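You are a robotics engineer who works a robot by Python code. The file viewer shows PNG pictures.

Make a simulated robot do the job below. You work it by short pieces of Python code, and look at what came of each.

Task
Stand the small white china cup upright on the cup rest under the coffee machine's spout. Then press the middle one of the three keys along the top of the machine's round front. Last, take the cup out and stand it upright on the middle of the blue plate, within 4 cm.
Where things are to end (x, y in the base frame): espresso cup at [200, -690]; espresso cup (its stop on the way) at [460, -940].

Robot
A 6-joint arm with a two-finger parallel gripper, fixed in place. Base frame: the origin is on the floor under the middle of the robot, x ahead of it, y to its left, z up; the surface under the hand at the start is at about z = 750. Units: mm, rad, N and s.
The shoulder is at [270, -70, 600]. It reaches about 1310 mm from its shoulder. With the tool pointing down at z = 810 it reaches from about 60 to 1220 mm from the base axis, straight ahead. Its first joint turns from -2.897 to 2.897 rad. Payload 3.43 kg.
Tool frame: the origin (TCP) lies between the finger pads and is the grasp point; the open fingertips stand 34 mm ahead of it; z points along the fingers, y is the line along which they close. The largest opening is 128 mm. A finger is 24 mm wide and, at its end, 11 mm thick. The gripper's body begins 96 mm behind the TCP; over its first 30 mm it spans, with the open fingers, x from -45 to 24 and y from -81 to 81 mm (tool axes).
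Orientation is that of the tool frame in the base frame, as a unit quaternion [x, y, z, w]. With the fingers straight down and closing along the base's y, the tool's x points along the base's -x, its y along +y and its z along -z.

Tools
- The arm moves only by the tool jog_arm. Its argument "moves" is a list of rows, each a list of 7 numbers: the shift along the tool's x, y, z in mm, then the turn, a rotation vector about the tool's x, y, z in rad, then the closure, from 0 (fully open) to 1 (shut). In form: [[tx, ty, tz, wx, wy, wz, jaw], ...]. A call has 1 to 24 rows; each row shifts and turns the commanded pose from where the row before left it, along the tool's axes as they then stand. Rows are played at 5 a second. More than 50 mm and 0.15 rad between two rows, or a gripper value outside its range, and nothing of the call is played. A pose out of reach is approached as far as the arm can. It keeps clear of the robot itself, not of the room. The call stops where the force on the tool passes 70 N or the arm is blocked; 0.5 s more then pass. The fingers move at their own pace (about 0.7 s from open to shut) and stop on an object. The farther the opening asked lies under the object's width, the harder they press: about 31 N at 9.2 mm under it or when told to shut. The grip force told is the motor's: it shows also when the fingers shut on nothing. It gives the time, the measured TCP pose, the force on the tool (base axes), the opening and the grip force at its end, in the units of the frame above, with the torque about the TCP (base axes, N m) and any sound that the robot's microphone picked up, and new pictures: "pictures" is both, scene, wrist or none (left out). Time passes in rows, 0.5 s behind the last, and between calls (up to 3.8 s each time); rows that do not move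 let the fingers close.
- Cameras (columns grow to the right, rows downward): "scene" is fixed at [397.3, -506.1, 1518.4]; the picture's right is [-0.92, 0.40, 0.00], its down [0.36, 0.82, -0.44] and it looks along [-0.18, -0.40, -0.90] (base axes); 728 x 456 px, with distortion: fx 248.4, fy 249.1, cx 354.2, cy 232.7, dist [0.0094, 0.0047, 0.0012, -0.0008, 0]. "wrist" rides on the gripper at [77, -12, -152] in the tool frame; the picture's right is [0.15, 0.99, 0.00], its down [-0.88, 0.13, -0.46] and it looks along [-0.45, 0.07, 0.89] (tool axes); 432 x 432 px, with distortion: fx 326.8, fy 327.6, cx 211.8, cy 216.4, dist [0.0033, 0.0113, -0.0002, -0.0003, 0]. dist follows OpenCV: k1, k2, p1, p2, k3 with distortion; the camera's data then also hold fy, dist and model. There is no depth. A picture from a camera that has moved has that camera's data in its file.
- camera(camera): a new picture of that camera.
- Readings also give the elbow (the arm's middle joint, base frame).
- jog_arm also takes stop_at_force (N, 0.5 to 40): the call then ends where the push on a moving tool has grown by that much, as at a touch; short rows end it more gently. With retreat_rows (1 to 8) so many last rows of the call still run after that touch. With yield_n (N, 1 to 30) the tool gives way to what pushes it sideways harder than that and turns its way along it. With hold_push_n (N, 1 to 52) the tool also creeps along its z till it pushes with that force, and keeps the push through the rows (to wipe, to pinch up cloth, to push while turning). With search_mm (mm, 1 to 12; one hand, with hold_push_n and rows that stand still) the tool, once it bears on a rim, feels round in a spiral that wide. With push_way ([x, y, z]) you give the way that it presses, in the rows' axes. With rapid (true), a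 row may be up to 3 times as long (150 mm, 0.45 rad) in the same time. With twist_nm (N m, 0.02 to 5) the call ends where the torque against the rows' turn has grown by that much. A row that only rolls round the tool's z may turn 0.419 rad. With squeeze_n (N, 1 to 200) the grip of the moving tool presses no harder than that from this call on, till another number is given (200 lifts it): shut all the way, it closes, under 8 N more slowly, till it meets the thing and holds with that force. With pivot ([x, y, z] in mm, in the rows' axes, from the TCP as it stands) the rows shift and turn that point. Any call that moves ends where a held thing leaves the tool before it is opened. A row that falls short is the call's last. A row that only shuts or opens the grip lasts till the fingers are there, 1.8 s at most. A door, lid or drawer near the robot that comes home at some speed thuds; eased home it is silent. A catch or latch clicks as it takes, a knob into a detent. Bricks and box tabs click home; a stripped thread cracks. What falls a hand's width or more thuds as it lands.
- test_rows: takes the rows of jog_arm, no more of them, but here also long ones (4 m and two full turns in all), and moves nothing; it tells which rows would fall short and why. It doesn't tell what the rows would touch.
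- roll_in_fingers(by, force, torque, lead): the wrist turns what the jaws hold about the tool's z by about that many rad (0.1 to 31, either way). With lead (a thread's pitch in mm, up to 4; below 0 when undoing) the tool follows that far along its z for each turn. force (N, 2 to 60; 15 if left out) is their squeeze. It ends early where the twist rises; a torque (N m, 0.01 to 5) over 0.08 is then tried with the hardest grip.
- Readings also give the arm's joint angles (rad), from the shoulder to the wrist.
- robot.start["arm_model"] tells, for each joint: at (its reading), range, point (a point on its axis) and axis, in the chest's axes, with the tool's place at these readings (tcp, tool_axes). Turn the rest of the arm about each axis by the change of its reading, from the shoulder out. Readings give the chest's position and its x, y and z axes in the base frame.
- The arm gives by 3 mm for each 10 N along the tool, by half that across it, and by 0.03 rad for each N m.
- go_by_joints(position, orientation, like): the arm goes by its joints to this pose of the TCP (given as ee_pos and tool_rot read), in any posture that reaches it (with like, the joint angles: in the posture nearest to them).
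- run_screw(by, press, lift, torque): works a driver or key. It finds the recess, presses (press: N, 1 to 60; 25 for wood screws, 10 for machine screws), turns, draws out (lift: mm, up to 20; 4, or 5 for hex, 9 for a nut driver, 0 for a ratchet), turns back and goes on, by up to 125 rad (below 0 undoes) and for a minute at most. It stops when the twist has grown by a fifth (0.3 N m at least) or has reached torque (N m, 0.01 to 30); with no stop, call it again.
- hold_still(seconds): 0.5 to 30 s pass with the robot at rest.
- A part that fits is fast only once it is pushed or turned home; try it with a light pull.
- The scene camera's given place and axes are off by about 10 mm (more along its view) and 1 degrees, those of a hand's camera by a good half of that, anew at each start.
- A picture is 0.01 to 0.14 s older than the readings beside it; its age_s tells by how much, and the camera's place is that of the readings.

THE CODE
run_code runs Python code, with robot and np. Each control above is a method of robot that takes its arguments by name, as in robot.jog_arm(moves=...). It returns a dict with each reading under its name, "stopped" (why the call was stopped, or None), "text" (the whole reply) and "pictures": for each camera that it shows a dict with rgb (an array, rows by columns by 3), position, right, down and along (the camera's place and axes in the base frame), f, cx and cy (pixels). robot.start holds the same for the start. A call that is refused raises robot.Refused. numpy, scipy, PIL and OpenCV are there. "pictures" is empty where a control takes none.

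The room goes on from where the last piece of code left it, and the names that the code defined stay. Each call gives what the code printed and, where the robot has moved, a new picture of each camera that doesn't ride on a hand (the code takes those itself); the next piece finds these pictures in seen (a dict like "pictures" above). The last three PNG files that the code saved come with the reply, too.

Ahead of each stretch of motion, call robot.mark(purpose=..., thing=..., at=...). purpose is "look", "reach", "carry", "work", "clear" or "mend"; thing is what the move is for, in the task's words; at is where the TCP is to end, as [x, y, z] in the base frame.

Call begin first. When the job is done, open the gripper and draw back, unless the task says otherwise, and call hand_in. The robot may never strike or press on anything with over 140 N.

Request:
begin()

```text
The code runs in /workdir/runs/start0.
time_s: 0.0
ee_pos: [508.8, -457.6, 1148.4]
tool_rot: [0.0, 1.0, 0.0, 0.001]
force: [0.1, -1.0, -0.9]
moment: [-0.02, 0.01, 0.01]
width: 127.7
grip_force: 0.1
joint angles: [1.019, -0.045, 0.0, 1.223, 0.0, 1.962, -1.019]
elbow: [280.5, -85.9, 1174.8]
chest position: [270.5, -1.4, 598.3]
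chest axes: [[1.0, -0.0004, -0.0013], [0.0004, 1.0, 0.0015], [0.0013, -0.0015, 1.0]]
at 0 s; pictures: scene
```

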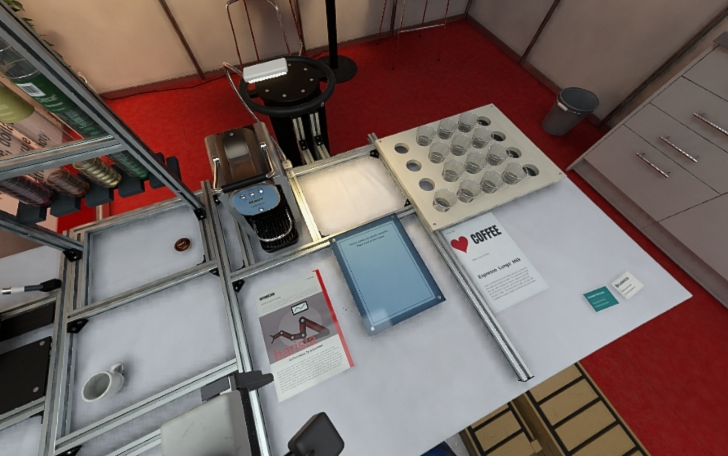

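```python
import numpy as np, cv2
from PIL import Image
print(robot.start.keys())
for k,v in robot.start.items():
    if k!='pictures': print(k,v)
sc=robot.camera(camera='scene'); wr=robot.camera(camera='wrist')
S=sc['pictures']['scene']; W=wr['pictures']['wrist']
print({k:v for k,v in S.items() if k!='rgb'});print({k:v for k,v in W.items() if k!='rgb'})
Image.fromarray(S['rgb']).resize((728*2,456*2),Image.LANCZOS).save('s.png')
Image.fromarray(W['rgb']).resize((864,864),Image.LANCZOS).save('w.png')
```

```text
dict_keys(['stopped', 'text', 'time_s', 'ee_pos', 'tool_rot', 'force', 'moment', 'width', 'grip_force', 'joint angles', 'elbow', 'chest position', 'chest axes', 'pictures', 'arm_model'])
stopped None
text time_s: 0.0
ee_pos: [508.8, -457.6, 1148.4]
tool_rot: [0.0, 1.0, 0.0, 0.001]
force: [0.1, -1.0, -0.9]
moment: [-0.02, 0.01, 0.01]
width: 127.7
grip_force: 0.1
joint angles: [1.019, -0.045, 0.0, 1.223, 0.0, 1.962, -1.019]
elbow: [280.5, -85.9, 1174.8]
chest position: [270.5, -1.4, 598.3]
chest axes: [[1.0, -0.0004, -0.0013], [0.0004, 1.0, 0.0015], [0.0013, -0.0015, 1.0]]
time_s 0.0
ee_pos [508.8, -457.6, 1148.4]
tool_rot [0.0, 1.0, 0.0, 0.001]
force [0.1, -1.0, -0.9]
moment [-0.02, 0.01, 0.01]
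width 127.7
grip_force 0.1
joint angles [1.019, -0.045, 0.0, 1.223, 0.0, 1.962, -1.019]
elbow [280.5, -85.9, 1174.8]
chest position [270.5, -1.4, 598.3]
chest axes [[1.0, -0.0004, -0.0013], [0.0004, 1.0, 0.0015], [0.0013, -0.0015, 1.0]]
arm_model {'at': [1.01857, -0.04485, 0.0, 1.224, 0.00017, 1.9614, -1.0184], 'range': [[-2.86234, 2.86234], [-1.46608, 2.05949], [0.0, 0.0], [0.03491, 2.56563], [-2.86234, 2.86234], [-2.00713, 2.00713], [-3.00197, 3.00197]], 'point': [[-0.6, -69.4, -163.3], [-0.8, -69.1, 1.7], [-5.0, -62.3, 173.2], [8.5, -84.6, 575.5], [75.1, -192.6, 676.8], [235.7, -453.3, 804.0], [235.8, -453.5, 734.0]], 'axis': [[0.0013, -0.0015, -1.0], [0.8514, 0.5245, 0.0003], [0.0, 0.0, 0.0], [0.8514, 0.5245, 0.0003], [0.4843, -0.7864, 0.3835], [0.8514, 0.5246, 0.0005], [0.0019, -0.0023, -1.0]], 'slides': [False, False, False, False, False, False, False], 'tcp': [236.2, -453.9, 553.0], 'tool_axes': [[-1.0, 0.0002, -0.0019], [0.0002, 1.0, -0.0023], [0.0019, -0.0023, -1.0]]}
{'position': array([ 397.3, -506.1, 1518.4]), 'right': array([-0.9157,  0.4019,  0.    ]), 'down': array([ 0.361 ,  0.8224, -0.4398]), 'along': array([-0.1767, -0.4027, -0.8981]), 'f': 248.4, 'cx': 354.2, 'cy': 232.7, 'fy': 249.1, 'dist': array([ 0.0094,  0.0047,  0.0012, -0.0008,  0.    ]), 'model': 'radial', 'age_s': 0.024}
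{'position': array([ 431.5, -468.3, 1300.7]), 'right': array([-1.468e-01,  9.892e-01, -5.000e-04]), 'down': array([0.8811, 0.131 , 0.4545]), 'along': array([ 0.4496,  0.0663, -0.8908]), 'f': 326.8, 'cx': 211.8, 'cy': 216.4, 'fy': 327.6, 'dist': array([ 0.0033,  0.0113, -0.0002, -0.0003,  0.    ]), 'model': 'radial', 'age_s': 0.039}
at 0 s; pictures: s.png, w.png
```

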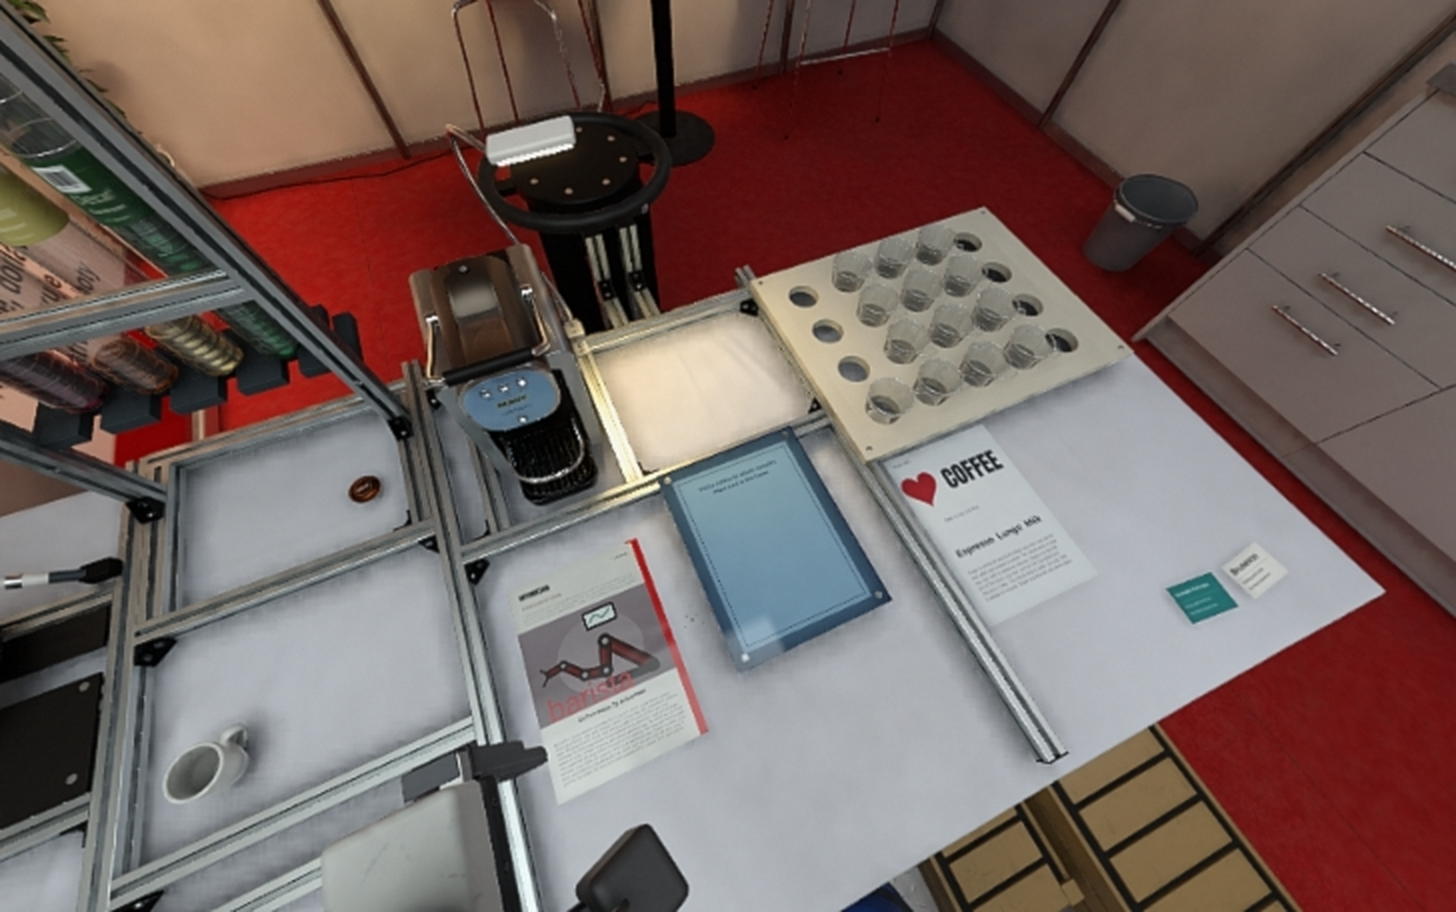

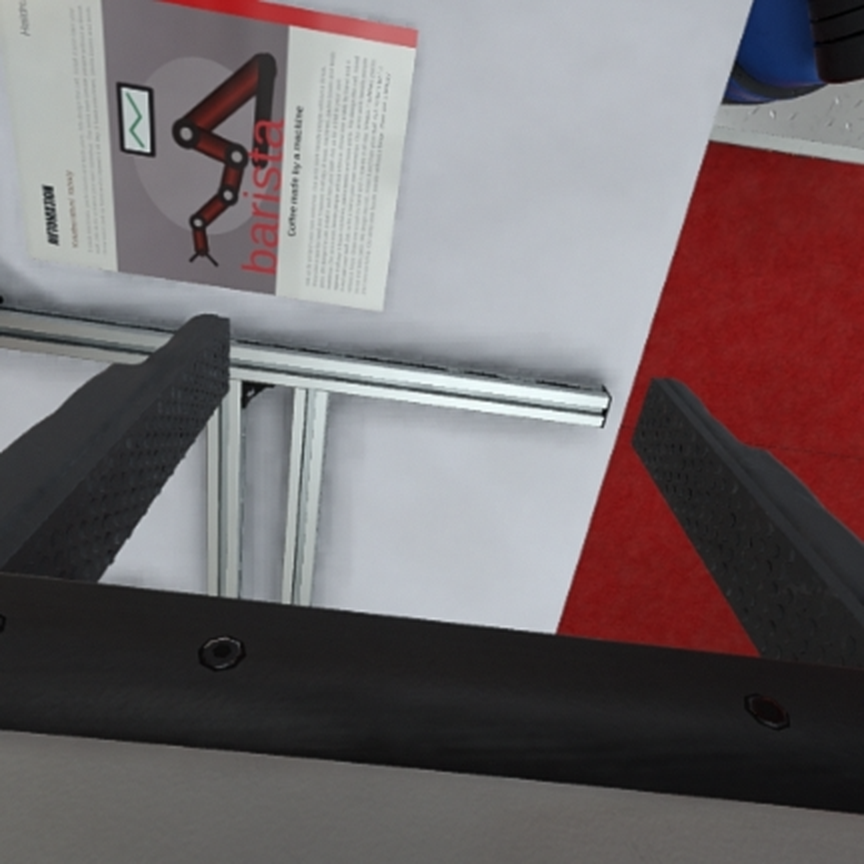

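```python
from scipy.spatial.transform import Rotation as Rot, Slerp
def Kd(C): return np.array([[C['f'],0,C['cx']],[0,C['fy'],C['cy']],[0,0,1.]]),np.array(C['dist'],float)
def RC(C): return np.array([C['right'],C['down'],C['along']])
def ray(C,u,v):
    K,d=Kd(C); p=cv2.undistortPoints(np.array([[[u,v]]],float),K,d)[0,0]
    r=RC(C).T@np.array([p[0],p[1],1.]); return r/np.linalg.norm(r)
def onz(C,u,v,z):
    r=ray(C,u,v); o=np.array(C['position']); return o+r*(z-o[2])/r[2]
def proj(C,P):
    P=np.atleast_2d(np.array(P,float)); K,d=Kd(C); Q=(P-C['position'])@RC(C).T
    return cv2.projectPoints(Q,np.zeros(3),np.zeros(3),K,d)[0][:,0]
def crop(C,x0,y0,x1,y1,s,name,grid=10):
    im=cv2.resize(C['rgb'][y0:y1,x0:x1],None,fx=s,fy=s,interpolation=cv2.INTER_CUBIC).copy()
    if grid:
        for x in range((x0//grid+1)*grid,x1,grid):
            X=int((x-x0+.5)*s); cv2.line(im,(X,0),(X,8),(255,255,0),1); cv2.putText(im,str(x),(X-12,20),0,.35,(255,255,0),1)
        for y in range((y0//grid+1)*grid,y1,grid):
            Y=int((y-y0+.5)*s); cv2.line(im,(0,Y),(8,Y),(255,255,0),1); cv2.putText(im,str(y),(10,Y+4),0,.35,(255,255,0),1)
    Image.fromarray(im).save(name); return im
def avgcam(cam,n=8):
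    L=[robot.camera(camera=cam)['pictures'][cam] for _ in range(n)]
    C=dict(L[-1]); C['rgb']=np.mean([l['rgb'].astype(float) for l in L],0).round().astype(np.uint8); return C
S0=avgcam('scene'); W0=W
crop(S0,65,345,145,420,12,'a.png'); crop(S0,190,110,320,270,7,'b.png')
print(onz(S0,108,383,750), onz(S0,97,387,810))
print(proj(S0,[[200,-690,750],[200,-690,780],[460,-940,750],[460,-940,800],[460,-940,850]]))
print(robot.camera(camera='scene')['text'])
```

```text
[1009.81318707 -710.56556055  750.        ] [ 984.94198643 -696.47737185  810.        ]
[[387.39813773 268.73071559]
 [388.55538398 265.72617184]
 [286.66481836 233.81384953]
 [282.91095798 227.09672589]
 [278.71308651 219.58949849]]
taken
at 0 s; pictures: a.png, b.png
```

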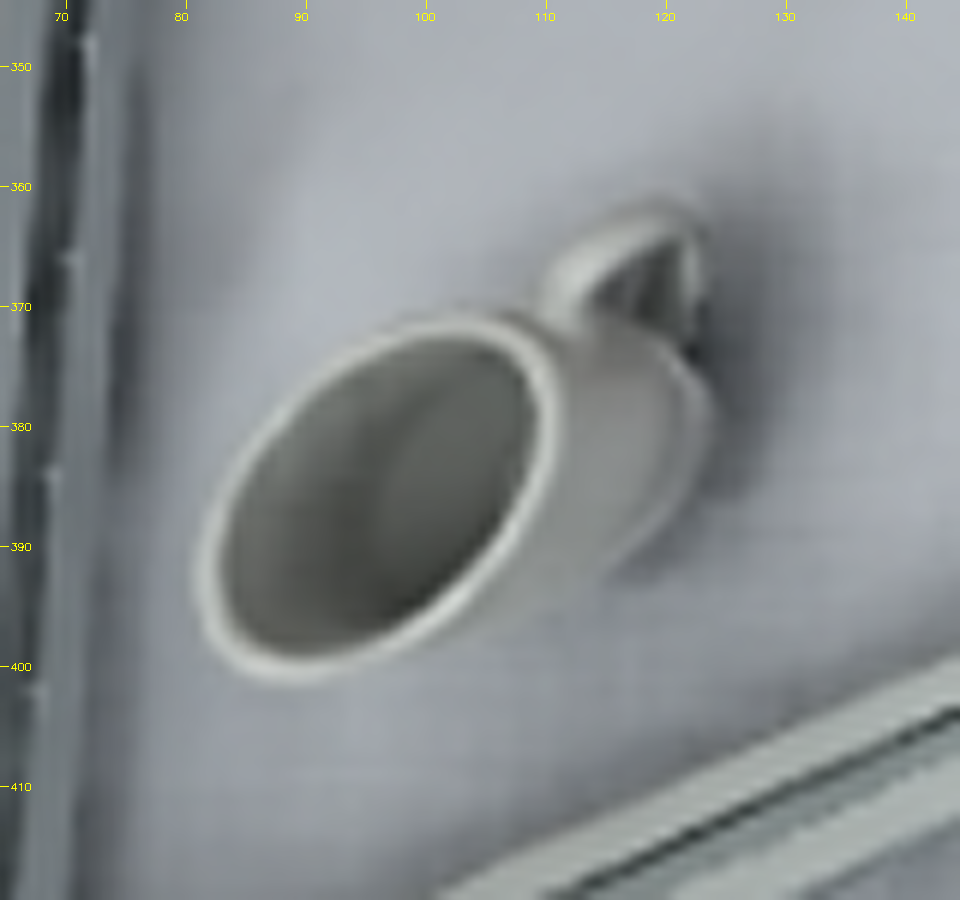

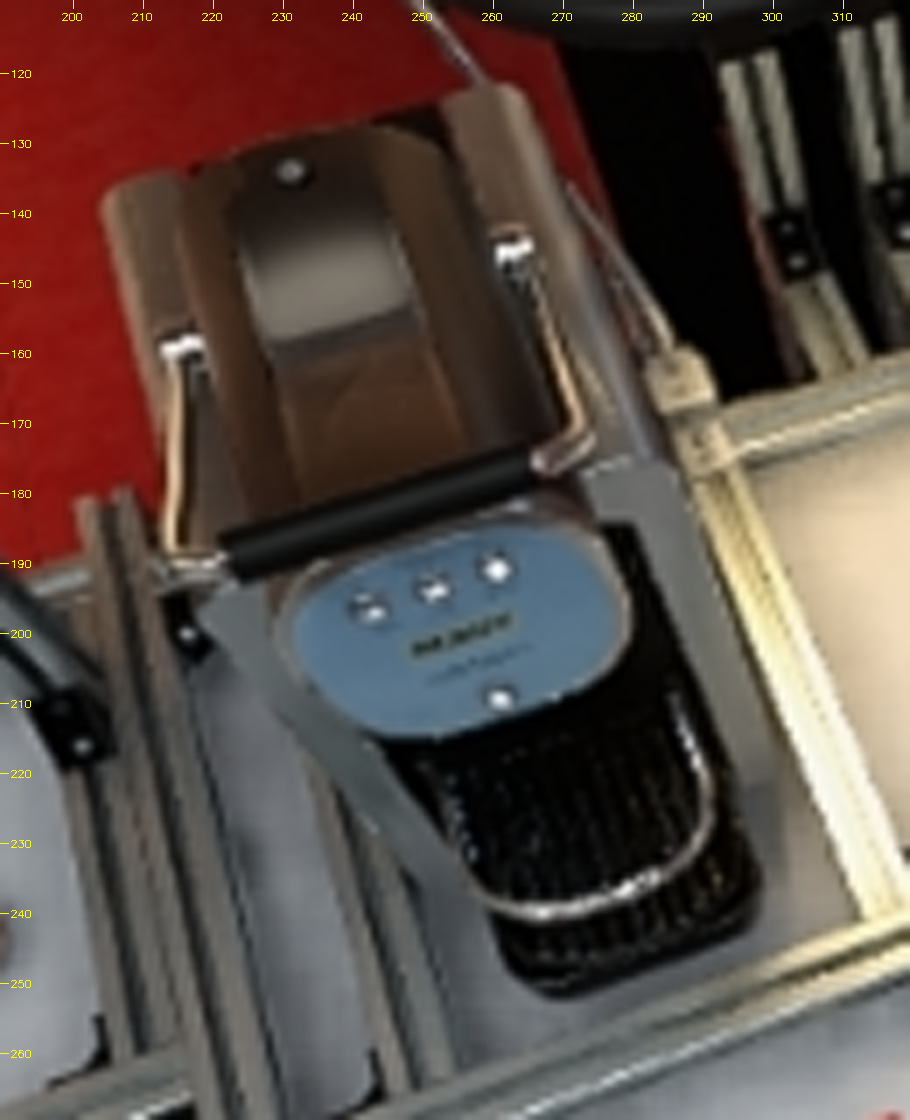

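```python
def ortho(C,x0,x1,y0,y1,z,s,name=None):
    # picture: right = -x, down = +y
    xs=np.arange(x1,x0,-1/s); ys=np.arange(y0,y1,1/s)
    X,Y=np.meshgrid(xs,ys); P=np.stack([X,Y,np.full_like(X,z)],-1).reshape(-1,3)
    Q=(P-C['position'])@RC(C).T; a=Q[:,0]/Q[:,2]; b=Q[:,1]/Q[:,2]; k1,k2,p1,p2,k3=C['dist']; r2=a*a+b*b
    f=1+k1*r2+k2*r2*r2
    u=(a*f+2*p1*a*b+p2*(r2+2*a*a))*C['f']+C['cx']; v=(b*f+p1*(r2+2*b*b)+2*p2*a*b)*C['fy']+C['cy']
    u[Q[:,2]<=0]=-1
    im=cv2.remap(C['rgb'],u.reshape(X.shape).astype('f4'),v.reshape(X.shape).astype('f4'),cv2.INTER_CUBIC).copy()
    for x in range(int(np.ceil(x0/100))*100,x1,100):
        c=int((x1-x)*s); cv2.line(im,(c,0),(c,im.shape[0]),(0,255,0),1); cv2.putText(im,str(x),(c+2,12),0,.4,(255,255,0),1)
    for y in range(int(np.ceil(y0/100))*100,y1,100):
        r=int((y-y0)*s); cv2.line(im,(0,r),(im.shape[1],r),(0,255,0),1); cv2.putText(im,str(y),(2,r-2),0,.4,(255,255,0),1)
    if name: Image.fromarray(im).save(name)
    return im
ortho(S0,-100,1300,-1250,-200,750,1,'a.png'); ortho(W0,200,900,-850,-200,750,1.3,'b.png')
```

```text
at 0 s; pictures: a.png, b.png
```

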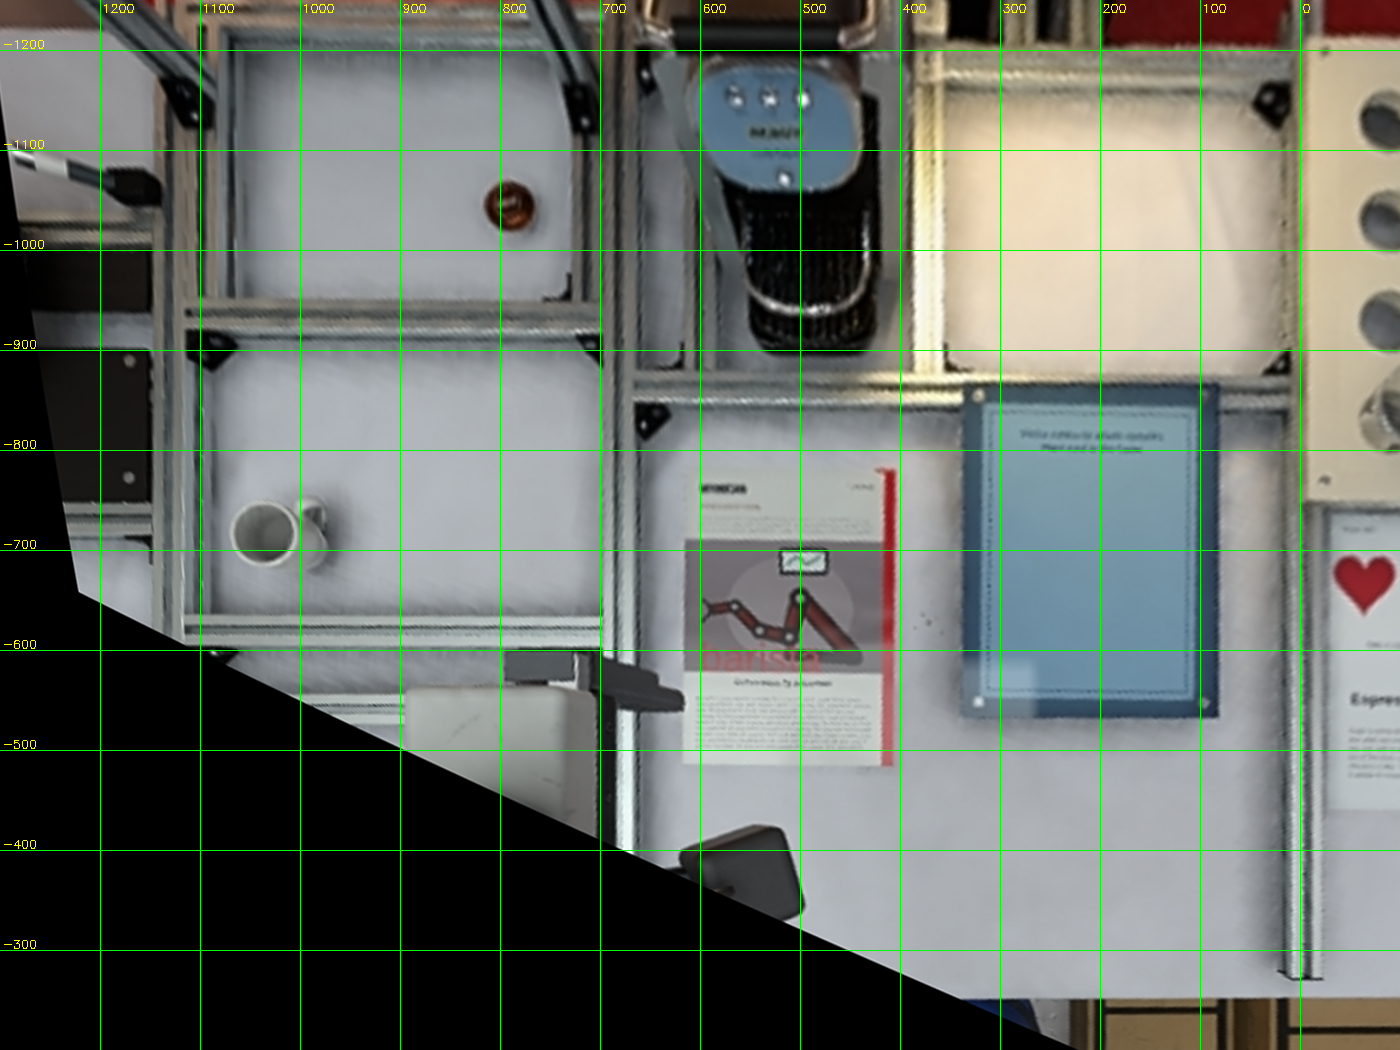

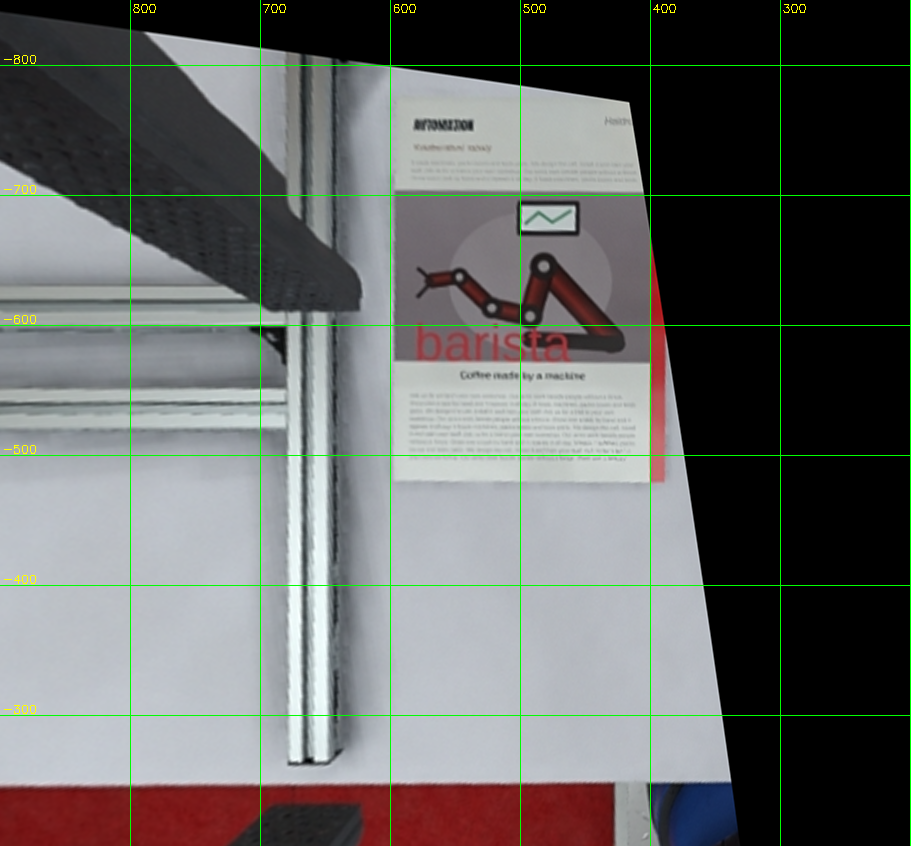

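```python
from scipy.optimize import least_squares
AM=robot.start['arm_model']; CP=np.array(robot.start['chest position']); CA=np.array(robot.start['chest axes']).T
def fk(q,allp=False):
    R=np.eye(3); t=np.zeros(3); pts=[]
    for i in range(7):
        a=np.array(AM['axis'][i]); p=np.array(AM['point'][i]); pts.append(CP+CA@(R@p+t))
        if np.linalg.norm(a)<.5: continue
        Ri=Rot.from_rotvec(a/np.linalg.norm(a)*(q[i]-AM['at'][i])).as_matrix()
        t=t+R@(p-Ri@p); R=R@Ri
    P=CP+CA@(R@np.array(AM['tcp'])+t); Rt=CA@R@np.array(AM['tool_axes']).T
    return (P,Rt,pts) if allp else (P,Rt)
def ik(P,R,q0):
    def f(q):
        p,r=fk(q); return np.r_[p-P,300*Rot.from_matrix(r@R.T).as_rotvec(),q[2]]
    s=least_squares(f,np.array(q0,float)); return s.x,np.linalg.norm(s.fun)
def ori(yaw,tilt):
    # yaw 0: heading -y; positive yaw turns counter-clockwise from above (toward +x). tilt: below level, degrees
    y=np.radians(yaw);t=np.radians(tilt); h=np.array([np.sin(y),-np.cos(y),0]); up=np.array([0,0,1.])
    z=h*np.cos(t)-up*np.sin(t); x=h*np.sin(t)+up*np.cos(t); return np.stack([x,np.cross(z,x),z],1)
def pose(r): return np.array(r['ee_pos'],float),Rot.from_quat(r['tool_rot']).as_matrix()
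def torows(P0,R0,poses,jaws):
    rows=[]
    for (P,R),j in zip(poses,jaws):
        rows.append([*(R0.T@(P-P0)),*Rot.from_matrix(R0.T@R).as_rotvec(),float(j)]); P0,R0=P,R
    return [[float(x) for x in r] for r in rows]
def ease(n,a=0.25):
    t=(np.arange(n)+.5)/n; v=np.minimum(1,np.minimum(t,1-t)/a); return np.cumsum(v)/v.sum()
def bez(pts,s):
    pts=[np.array(p,float) for p in pts]
    while len(pts)>1: pts=[a*(1-s)+b*s for a,b in zip(pts[:-1],pts[1:])]
    return pts[0]
def path(P0,R0,ctrl,R1,n):
    sl=Slerp([0,1],Rot.from_matrix([R0,R1]))
    return [(bez([P0]+list(ctrl),s),sl(min(s,1)).as_matrix()) for s in ease(n)]
def chk(poses,q,every=1):
    for i,(P,R) in enumerate(poses):
        q,e=ik(P,R,q)
        if i%every==0 or i==len(poses)-1: print(i,P.round(),q.round(2),round(e,1),'elbow',fk(q,1)[2][3].round(),'wrist',fk(q,1)[2][5].round())
    return q
def mx(rows): r=np.array(rows); return np.linalg.norm(r[:,:3],axis=1).max().round(1),np.linalg.norm(r[:,3:6],axis=1).max().round(3)
np.set_printoptions(suppress=True,linewidth=170)
Pc,Rc=pose(robot.start); q=robot.start['joint angles']; print(fk(q)[0])
ps=path(Pc,Rc,[[680,-520,1110]],ori(-12,28),16); q1=chk(ps,q,2)
rows=torows(Pc,Rc,ps,[0]*16); print(mx(rows)); print(robot.test_rows(moves=rows)['text'])
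for P,R in [([985,-704,790],ori(-15,32)),([985,-704,790],ori(-35,32)),([460,-800,890],ori(0,32)),([460,-940,880],ori(0,32)),([460,-860,1030],ori(0,10)),([200,-690,820],ori(0,32)),([200,-690,820],ori(-20,32))]:
    q1=chk([(np.array(P,float),R)],q1)
```

```text
[ 506.92782383 -456.16775836 1150.81355551]
0 [ 511. -458. 1148.] [ 1.01 -0.04 -0.    1.23 -0.01  1.95 -1.03] 0.0 elbow [ 281.  -88. 1174.] wrist [ 512. -456. 1399.]
2 [ 525. -463. 1145.] [ 0.94 -0.03  0.    1.22 -0.11  1.93 -1.09] 0.0 elbow [ 286.  -93. 1173.] wrist [ 545. -445. 1394.]
4 [ 552. -473. 1139.] [ 0.81 -0.01  0.    1.24 -0.3   1.88 -1.22] 0.0 elbow [ 295.  -97. 1173.] wrist [ 599. -420. 1379.]
6 [ 580. -484. 1132.] [ 0.7  -0.01  0.    1.29 -0.49  1.8  -1.35] 0.0 elbow [ 301.  -97. 1173.] wrist [ 648. -390. 1355.]
8 [ 609. -494. 1126.] [ 0.61 -0.01  0.    1.36 -0.67  1.69 -1.46] 0.0 elbow [ 303.  -94. 1173.] wrist [ 685. -360. 1324.]
10 [ 637. -504. 1120.] [ 0.54 -0.01 -0.    1.44 -0.83  1.57 -1.57] 0.0 elbow [ 301.  -89. 1173.] wrist [ 710. -333. 1287.]
12 [ 664. -514. 1114.] [ 0.49 -0.03 -0.    1.53 -0.98  1.44 -1.66] 0.0 elbow [ 296.  -85. 1173.] wrist [ 723. -312. 1250.]
14 [ 678. -519. 1110.] [ 0.47 -0.03 -0.    1.58 -1.05  1.36 -1.71] 0.0 elbow [ 293.  -82. 1173.] wrist [ 726. -304. 1230.]
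15 [ 680. -520. 1110.] [ 0.47 -0.03  0.    1.58 -1.06  1.35 -1.71] 0.0 elbow [ 293.  -82. 1173.] wrist [ 726. -303. 1228.]
(np.float64(15.5), np.float64(0.14))
every row is in reach
0 [ 985. -704.  790.] [ 0.51  0.69 -0.    1.15 -1.07  1.22 -1.46] 0.0 elbow [ 619. -265. 1012.] wrist [1040. -498.  923.]
0 [ 985. -704.  790.] [ 0.5   0.87  0.    0.82 -1.    1.6  -1.41] 0.0 elbow [ 678. -294.  936.] wrist [1107. -530.  923.]
0 [ 460. -800.  890.] [ 1.22  0.07  0.    1.9  -1.01  0.35 -1.97] 0.0 elbow [ 298. -148. 1168.] wrist [ 460. -587. 1023.]
0 [ 460. -940.  880.] [ 1.29  0.29  0.    1.62 -0.81  0.33 -2.21] 0.0 elbow [ 328. -272. 1134.] wrist [ 460. -727. 1013.]
0 [ 460. -860. 1030.] [ 1.23  0.09  0.    1.77 -1.85  0.35 -1.22] 0.0 elbow [ 301. -159. 1166.] wrist [ 460. -613. 1074.]
0 [ 200. -690.  820.] [ 1.74 -0.12  0.    2.25 -1.62 -0.14 -1.62] 0.0 elbow [ 274.  -46. 1173.] wrist [ 200. -477.  953.]
0 [ 200. -690.  820.] [ 1.56 -0.11  0.    2.24 -1.48  0.3  -1.47] 0.0 elbow [ 270.  -53. 1174.] wrist [ 273. -490.  953.]
at 0 s; pictures: scene
```

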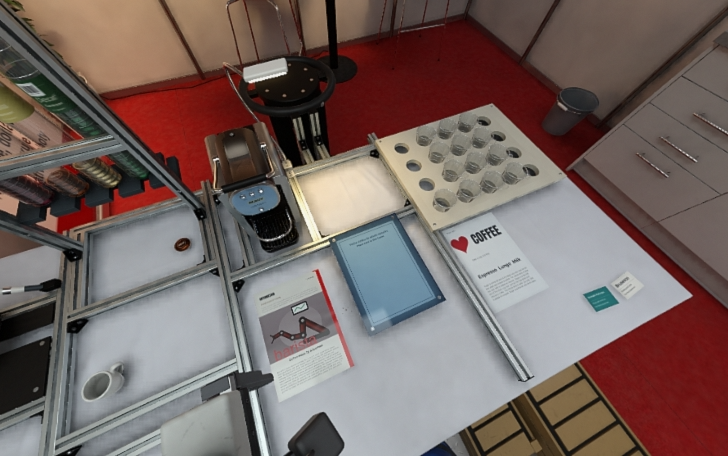

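```python
P00,R00=pose(robot.start)
cam_t=R00.T@(W0['position']-P00); cam_R=RC(W0)@R00
def vcam(P,R):
    C=dict(W0); C['position']=np.array(P)+R@cam_t; A=cam_R@R.T; C['right'],C['down'],C['along']=A; return C
for P,R in [([680,-520,1110],ori(-12,28)),([680,-520,1110],ori(-18,25)),([660,-540,1100],ori(-18,25)),([660,-540,1080],ori(-18,25))]:
    print(proj(vcam(P,R),[[465,-910,1070],[465,-910,940],[465,-900,830],[465,-1000,830],[985,-704,790],[500,-690,750]]).round().tolist())
```

```text
[[320.0, -4.0], [290.0, 81.0], [273.0, 134.0], [262.0, 102.0], [-42.0, 246.0], [270.0, 248.0]]
[[283.0, 6.0], [261.0, 88.0], [249.0, 140.0], [235.0, 111.0], [-69.0, 280.0], [257.0, 252.0]]
[[278.0, 3.0], [255.0, 89.0], [244.0, 144.0], [229.0, 113.0], [-96.0, 293.0], [252.0, 260.0]]
[[282.0, -14.0], [258.0, 78.0], [246.0, 136.0], [231.0, 104.0], [-106.0, 286.0], [254.0, 254.0]]
at 0 s; pictures: none, as the robot has not moved
```

```python
cur=dict(P=P00.copy(),R=R00.copy(),jaw=0.0,q=robot.start['joint angles'])
def show(r): print(r['text'])
def run(poses,jaws=None,**kw):
    if jaws is None: jaws=cur['jaw']
    if np.isscalar(jaws): jaws=[jaws]*len(poses)
    rows=torows(cur['P'],cur['R'],poses,jaws)
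    r=robot.jog_arm(moves=rows,**kw); show(r)
    P,R=pose(r)
    print('miss',(P-poses[-1][0]).round(1),Rot.from_matrix(R@poses[-1][1].T).as_rotvec().round(4))
    if r['stopped']: cur.update(P=P,R=R)
    else: cur.update(P=np.array(poses[-1][0],float),R=poses[-1][1])
    cur.update(jaw=jaws[-1],q=r['joint angles'],r=r); return r
tgt=[680,-525,1120]
robot.mark(purpose='reach',thing='small white china cup',at=tgt)
r1=run(path(cur['P'],cur['R'],[tgt],ori(-18,24),16))
W1=avgcam('wrist'); S1=avgcam('scene')
crop(W1,0,0,432,432,2,'a.png',50); crop(W1,170,0,340,180,6,'b.png')
```

```text
time_s: 4.3
ee_pos: [678.7, -524.0, 1121.7]
tool_rot: [-0.495, 0.68, -0.317, -0.439]
force: [-0.3, -0.2, 0.5]
moment: [0.0, 0.0, 0.0]
width: 127.7
grip_force: 0.2
joint angles: [0.457, 0.002, 0.0, 1.546, -1.14, 1.454, -1.651]
elbow: [315.4, -87.9, 1171.9]
joints allow a turn about the tool's z of: [4.538, -1.222]
chest position: [270.6, -1.2, 598.3]
chest axes: [[1.0, 0.0, -0.0015], [0.0, 1.0, 0.0013], [0.0015, -0.0013, 1.0]]
miss [-1.3  1.   1.7] [ 0.0086  0.0009 -0.0004]
at 4 s; pictures: scene, a.png, b.png
```

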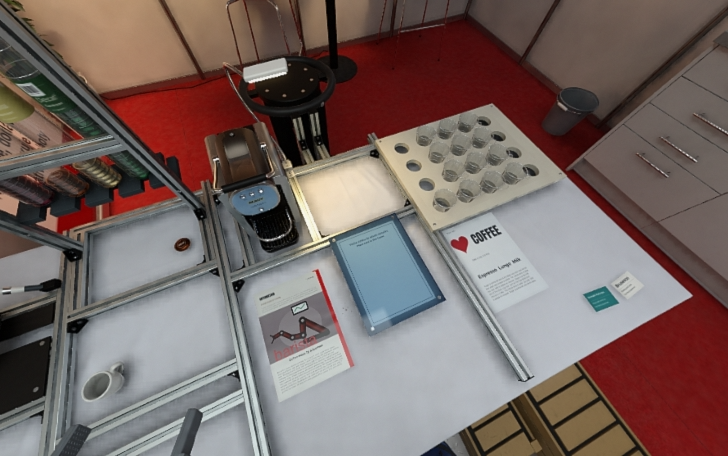

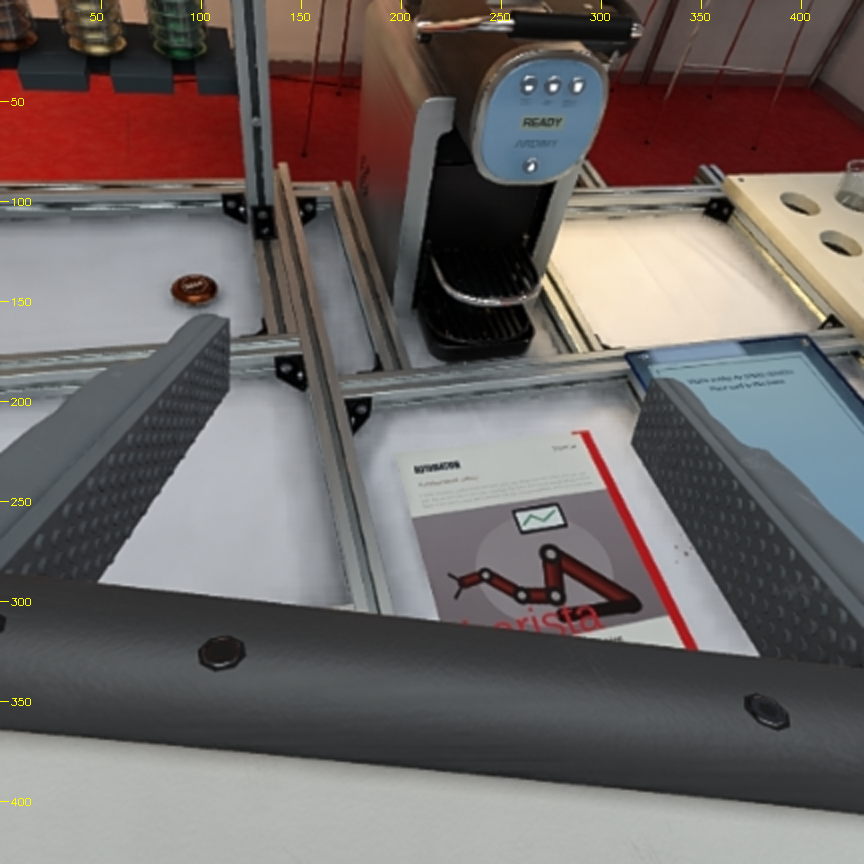

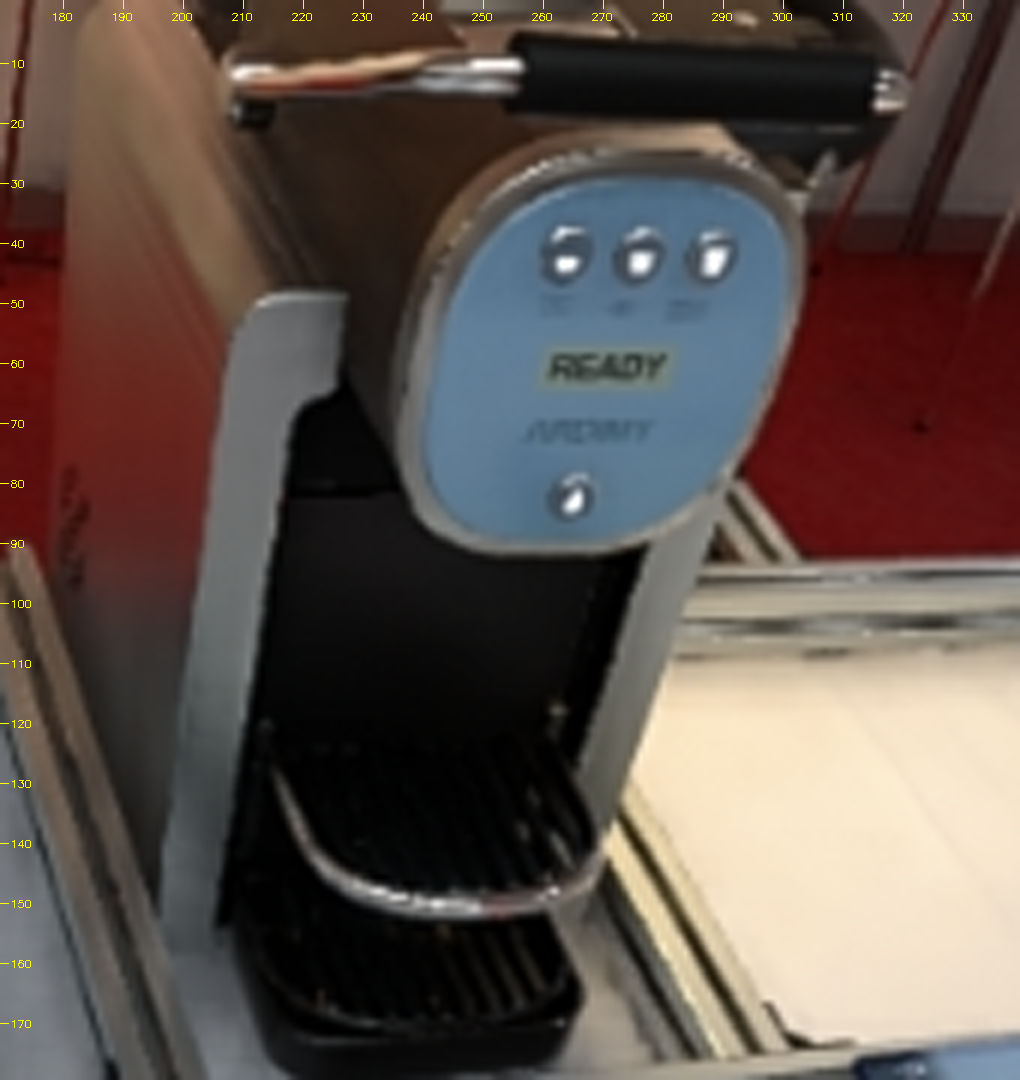

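```python
crop(S1,250,200,450,410,5,'a.png'); crop(W1,190,150,432,335,5,'b.png'); crop(S1,40,395,220,456,7,'c.png')
```

```text
at 4 s; pictures: a.png, b.png, c.png
```

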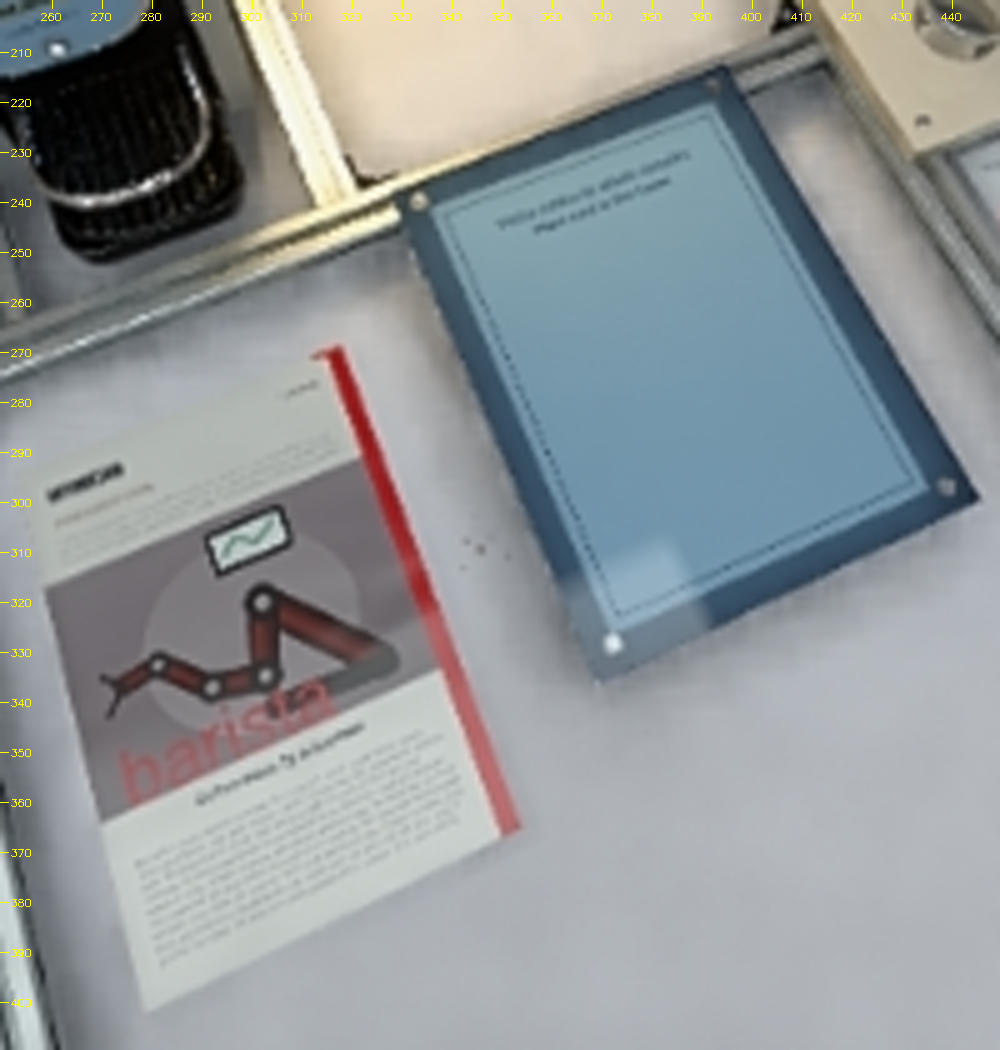

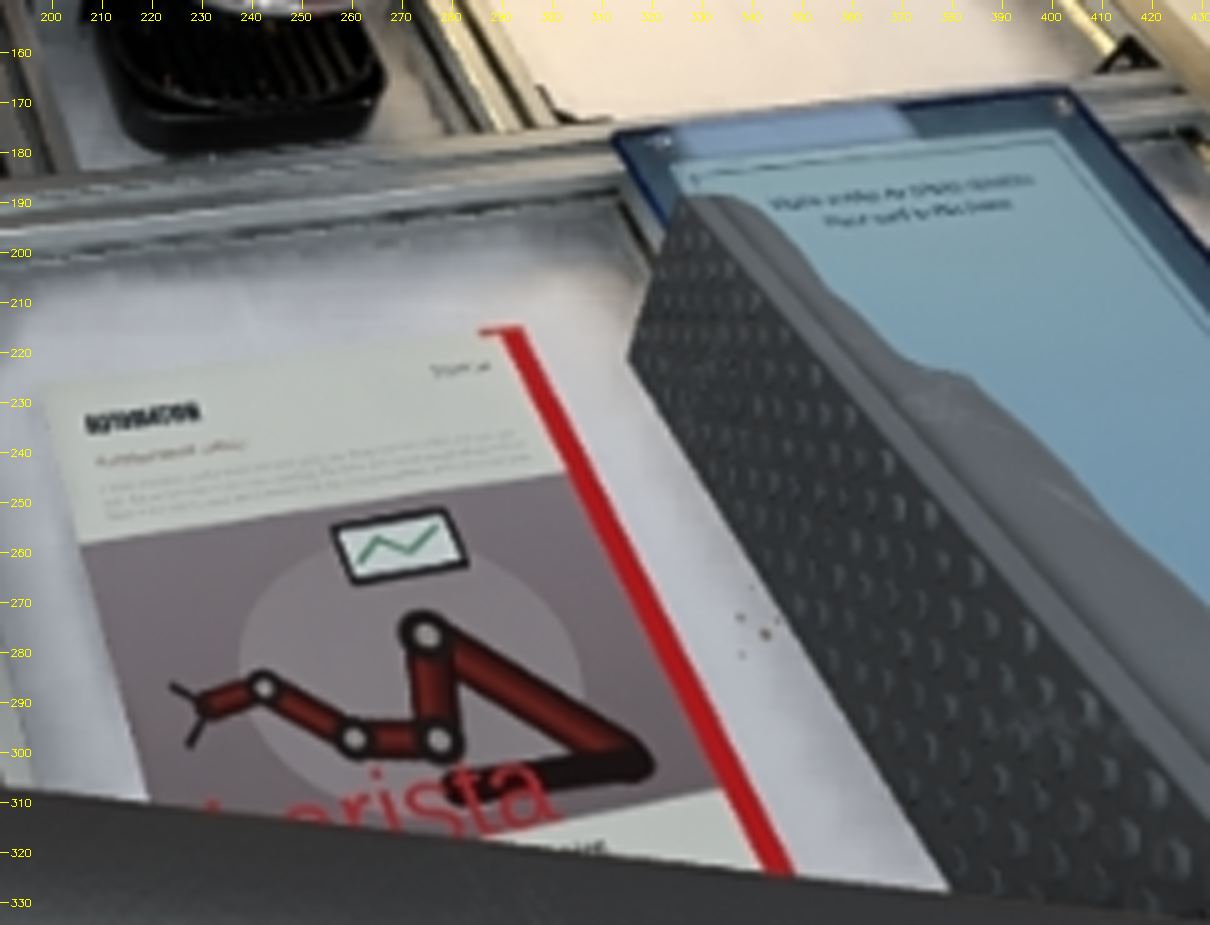

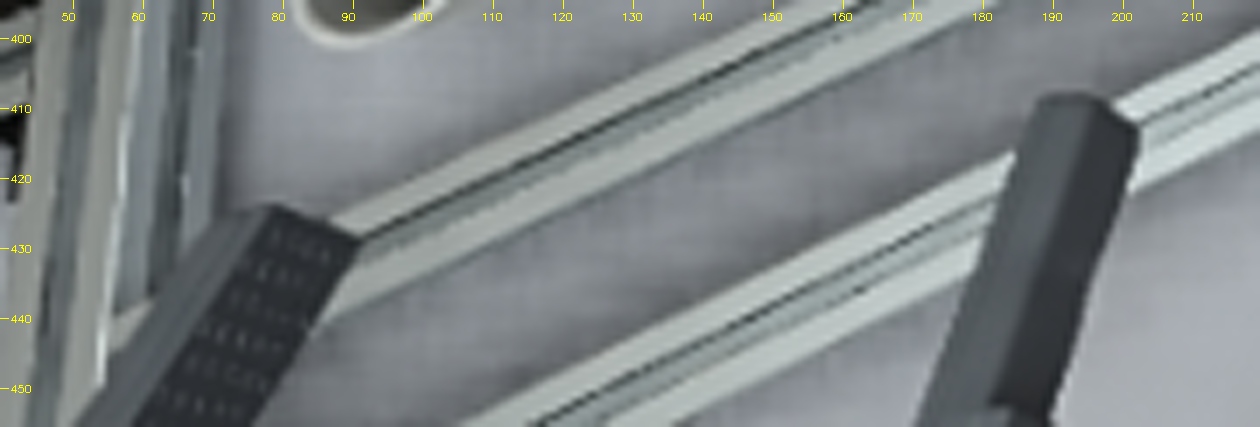

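```python
crop(W0,0,0,220,170,5,'a.png'); crop(W1,70,85,190,225,7,'b.png'); crop(S1,160,130,400,300,5,'c.png')
```

```text
at 4 s; pictures: a.png, b.png, c.png
```

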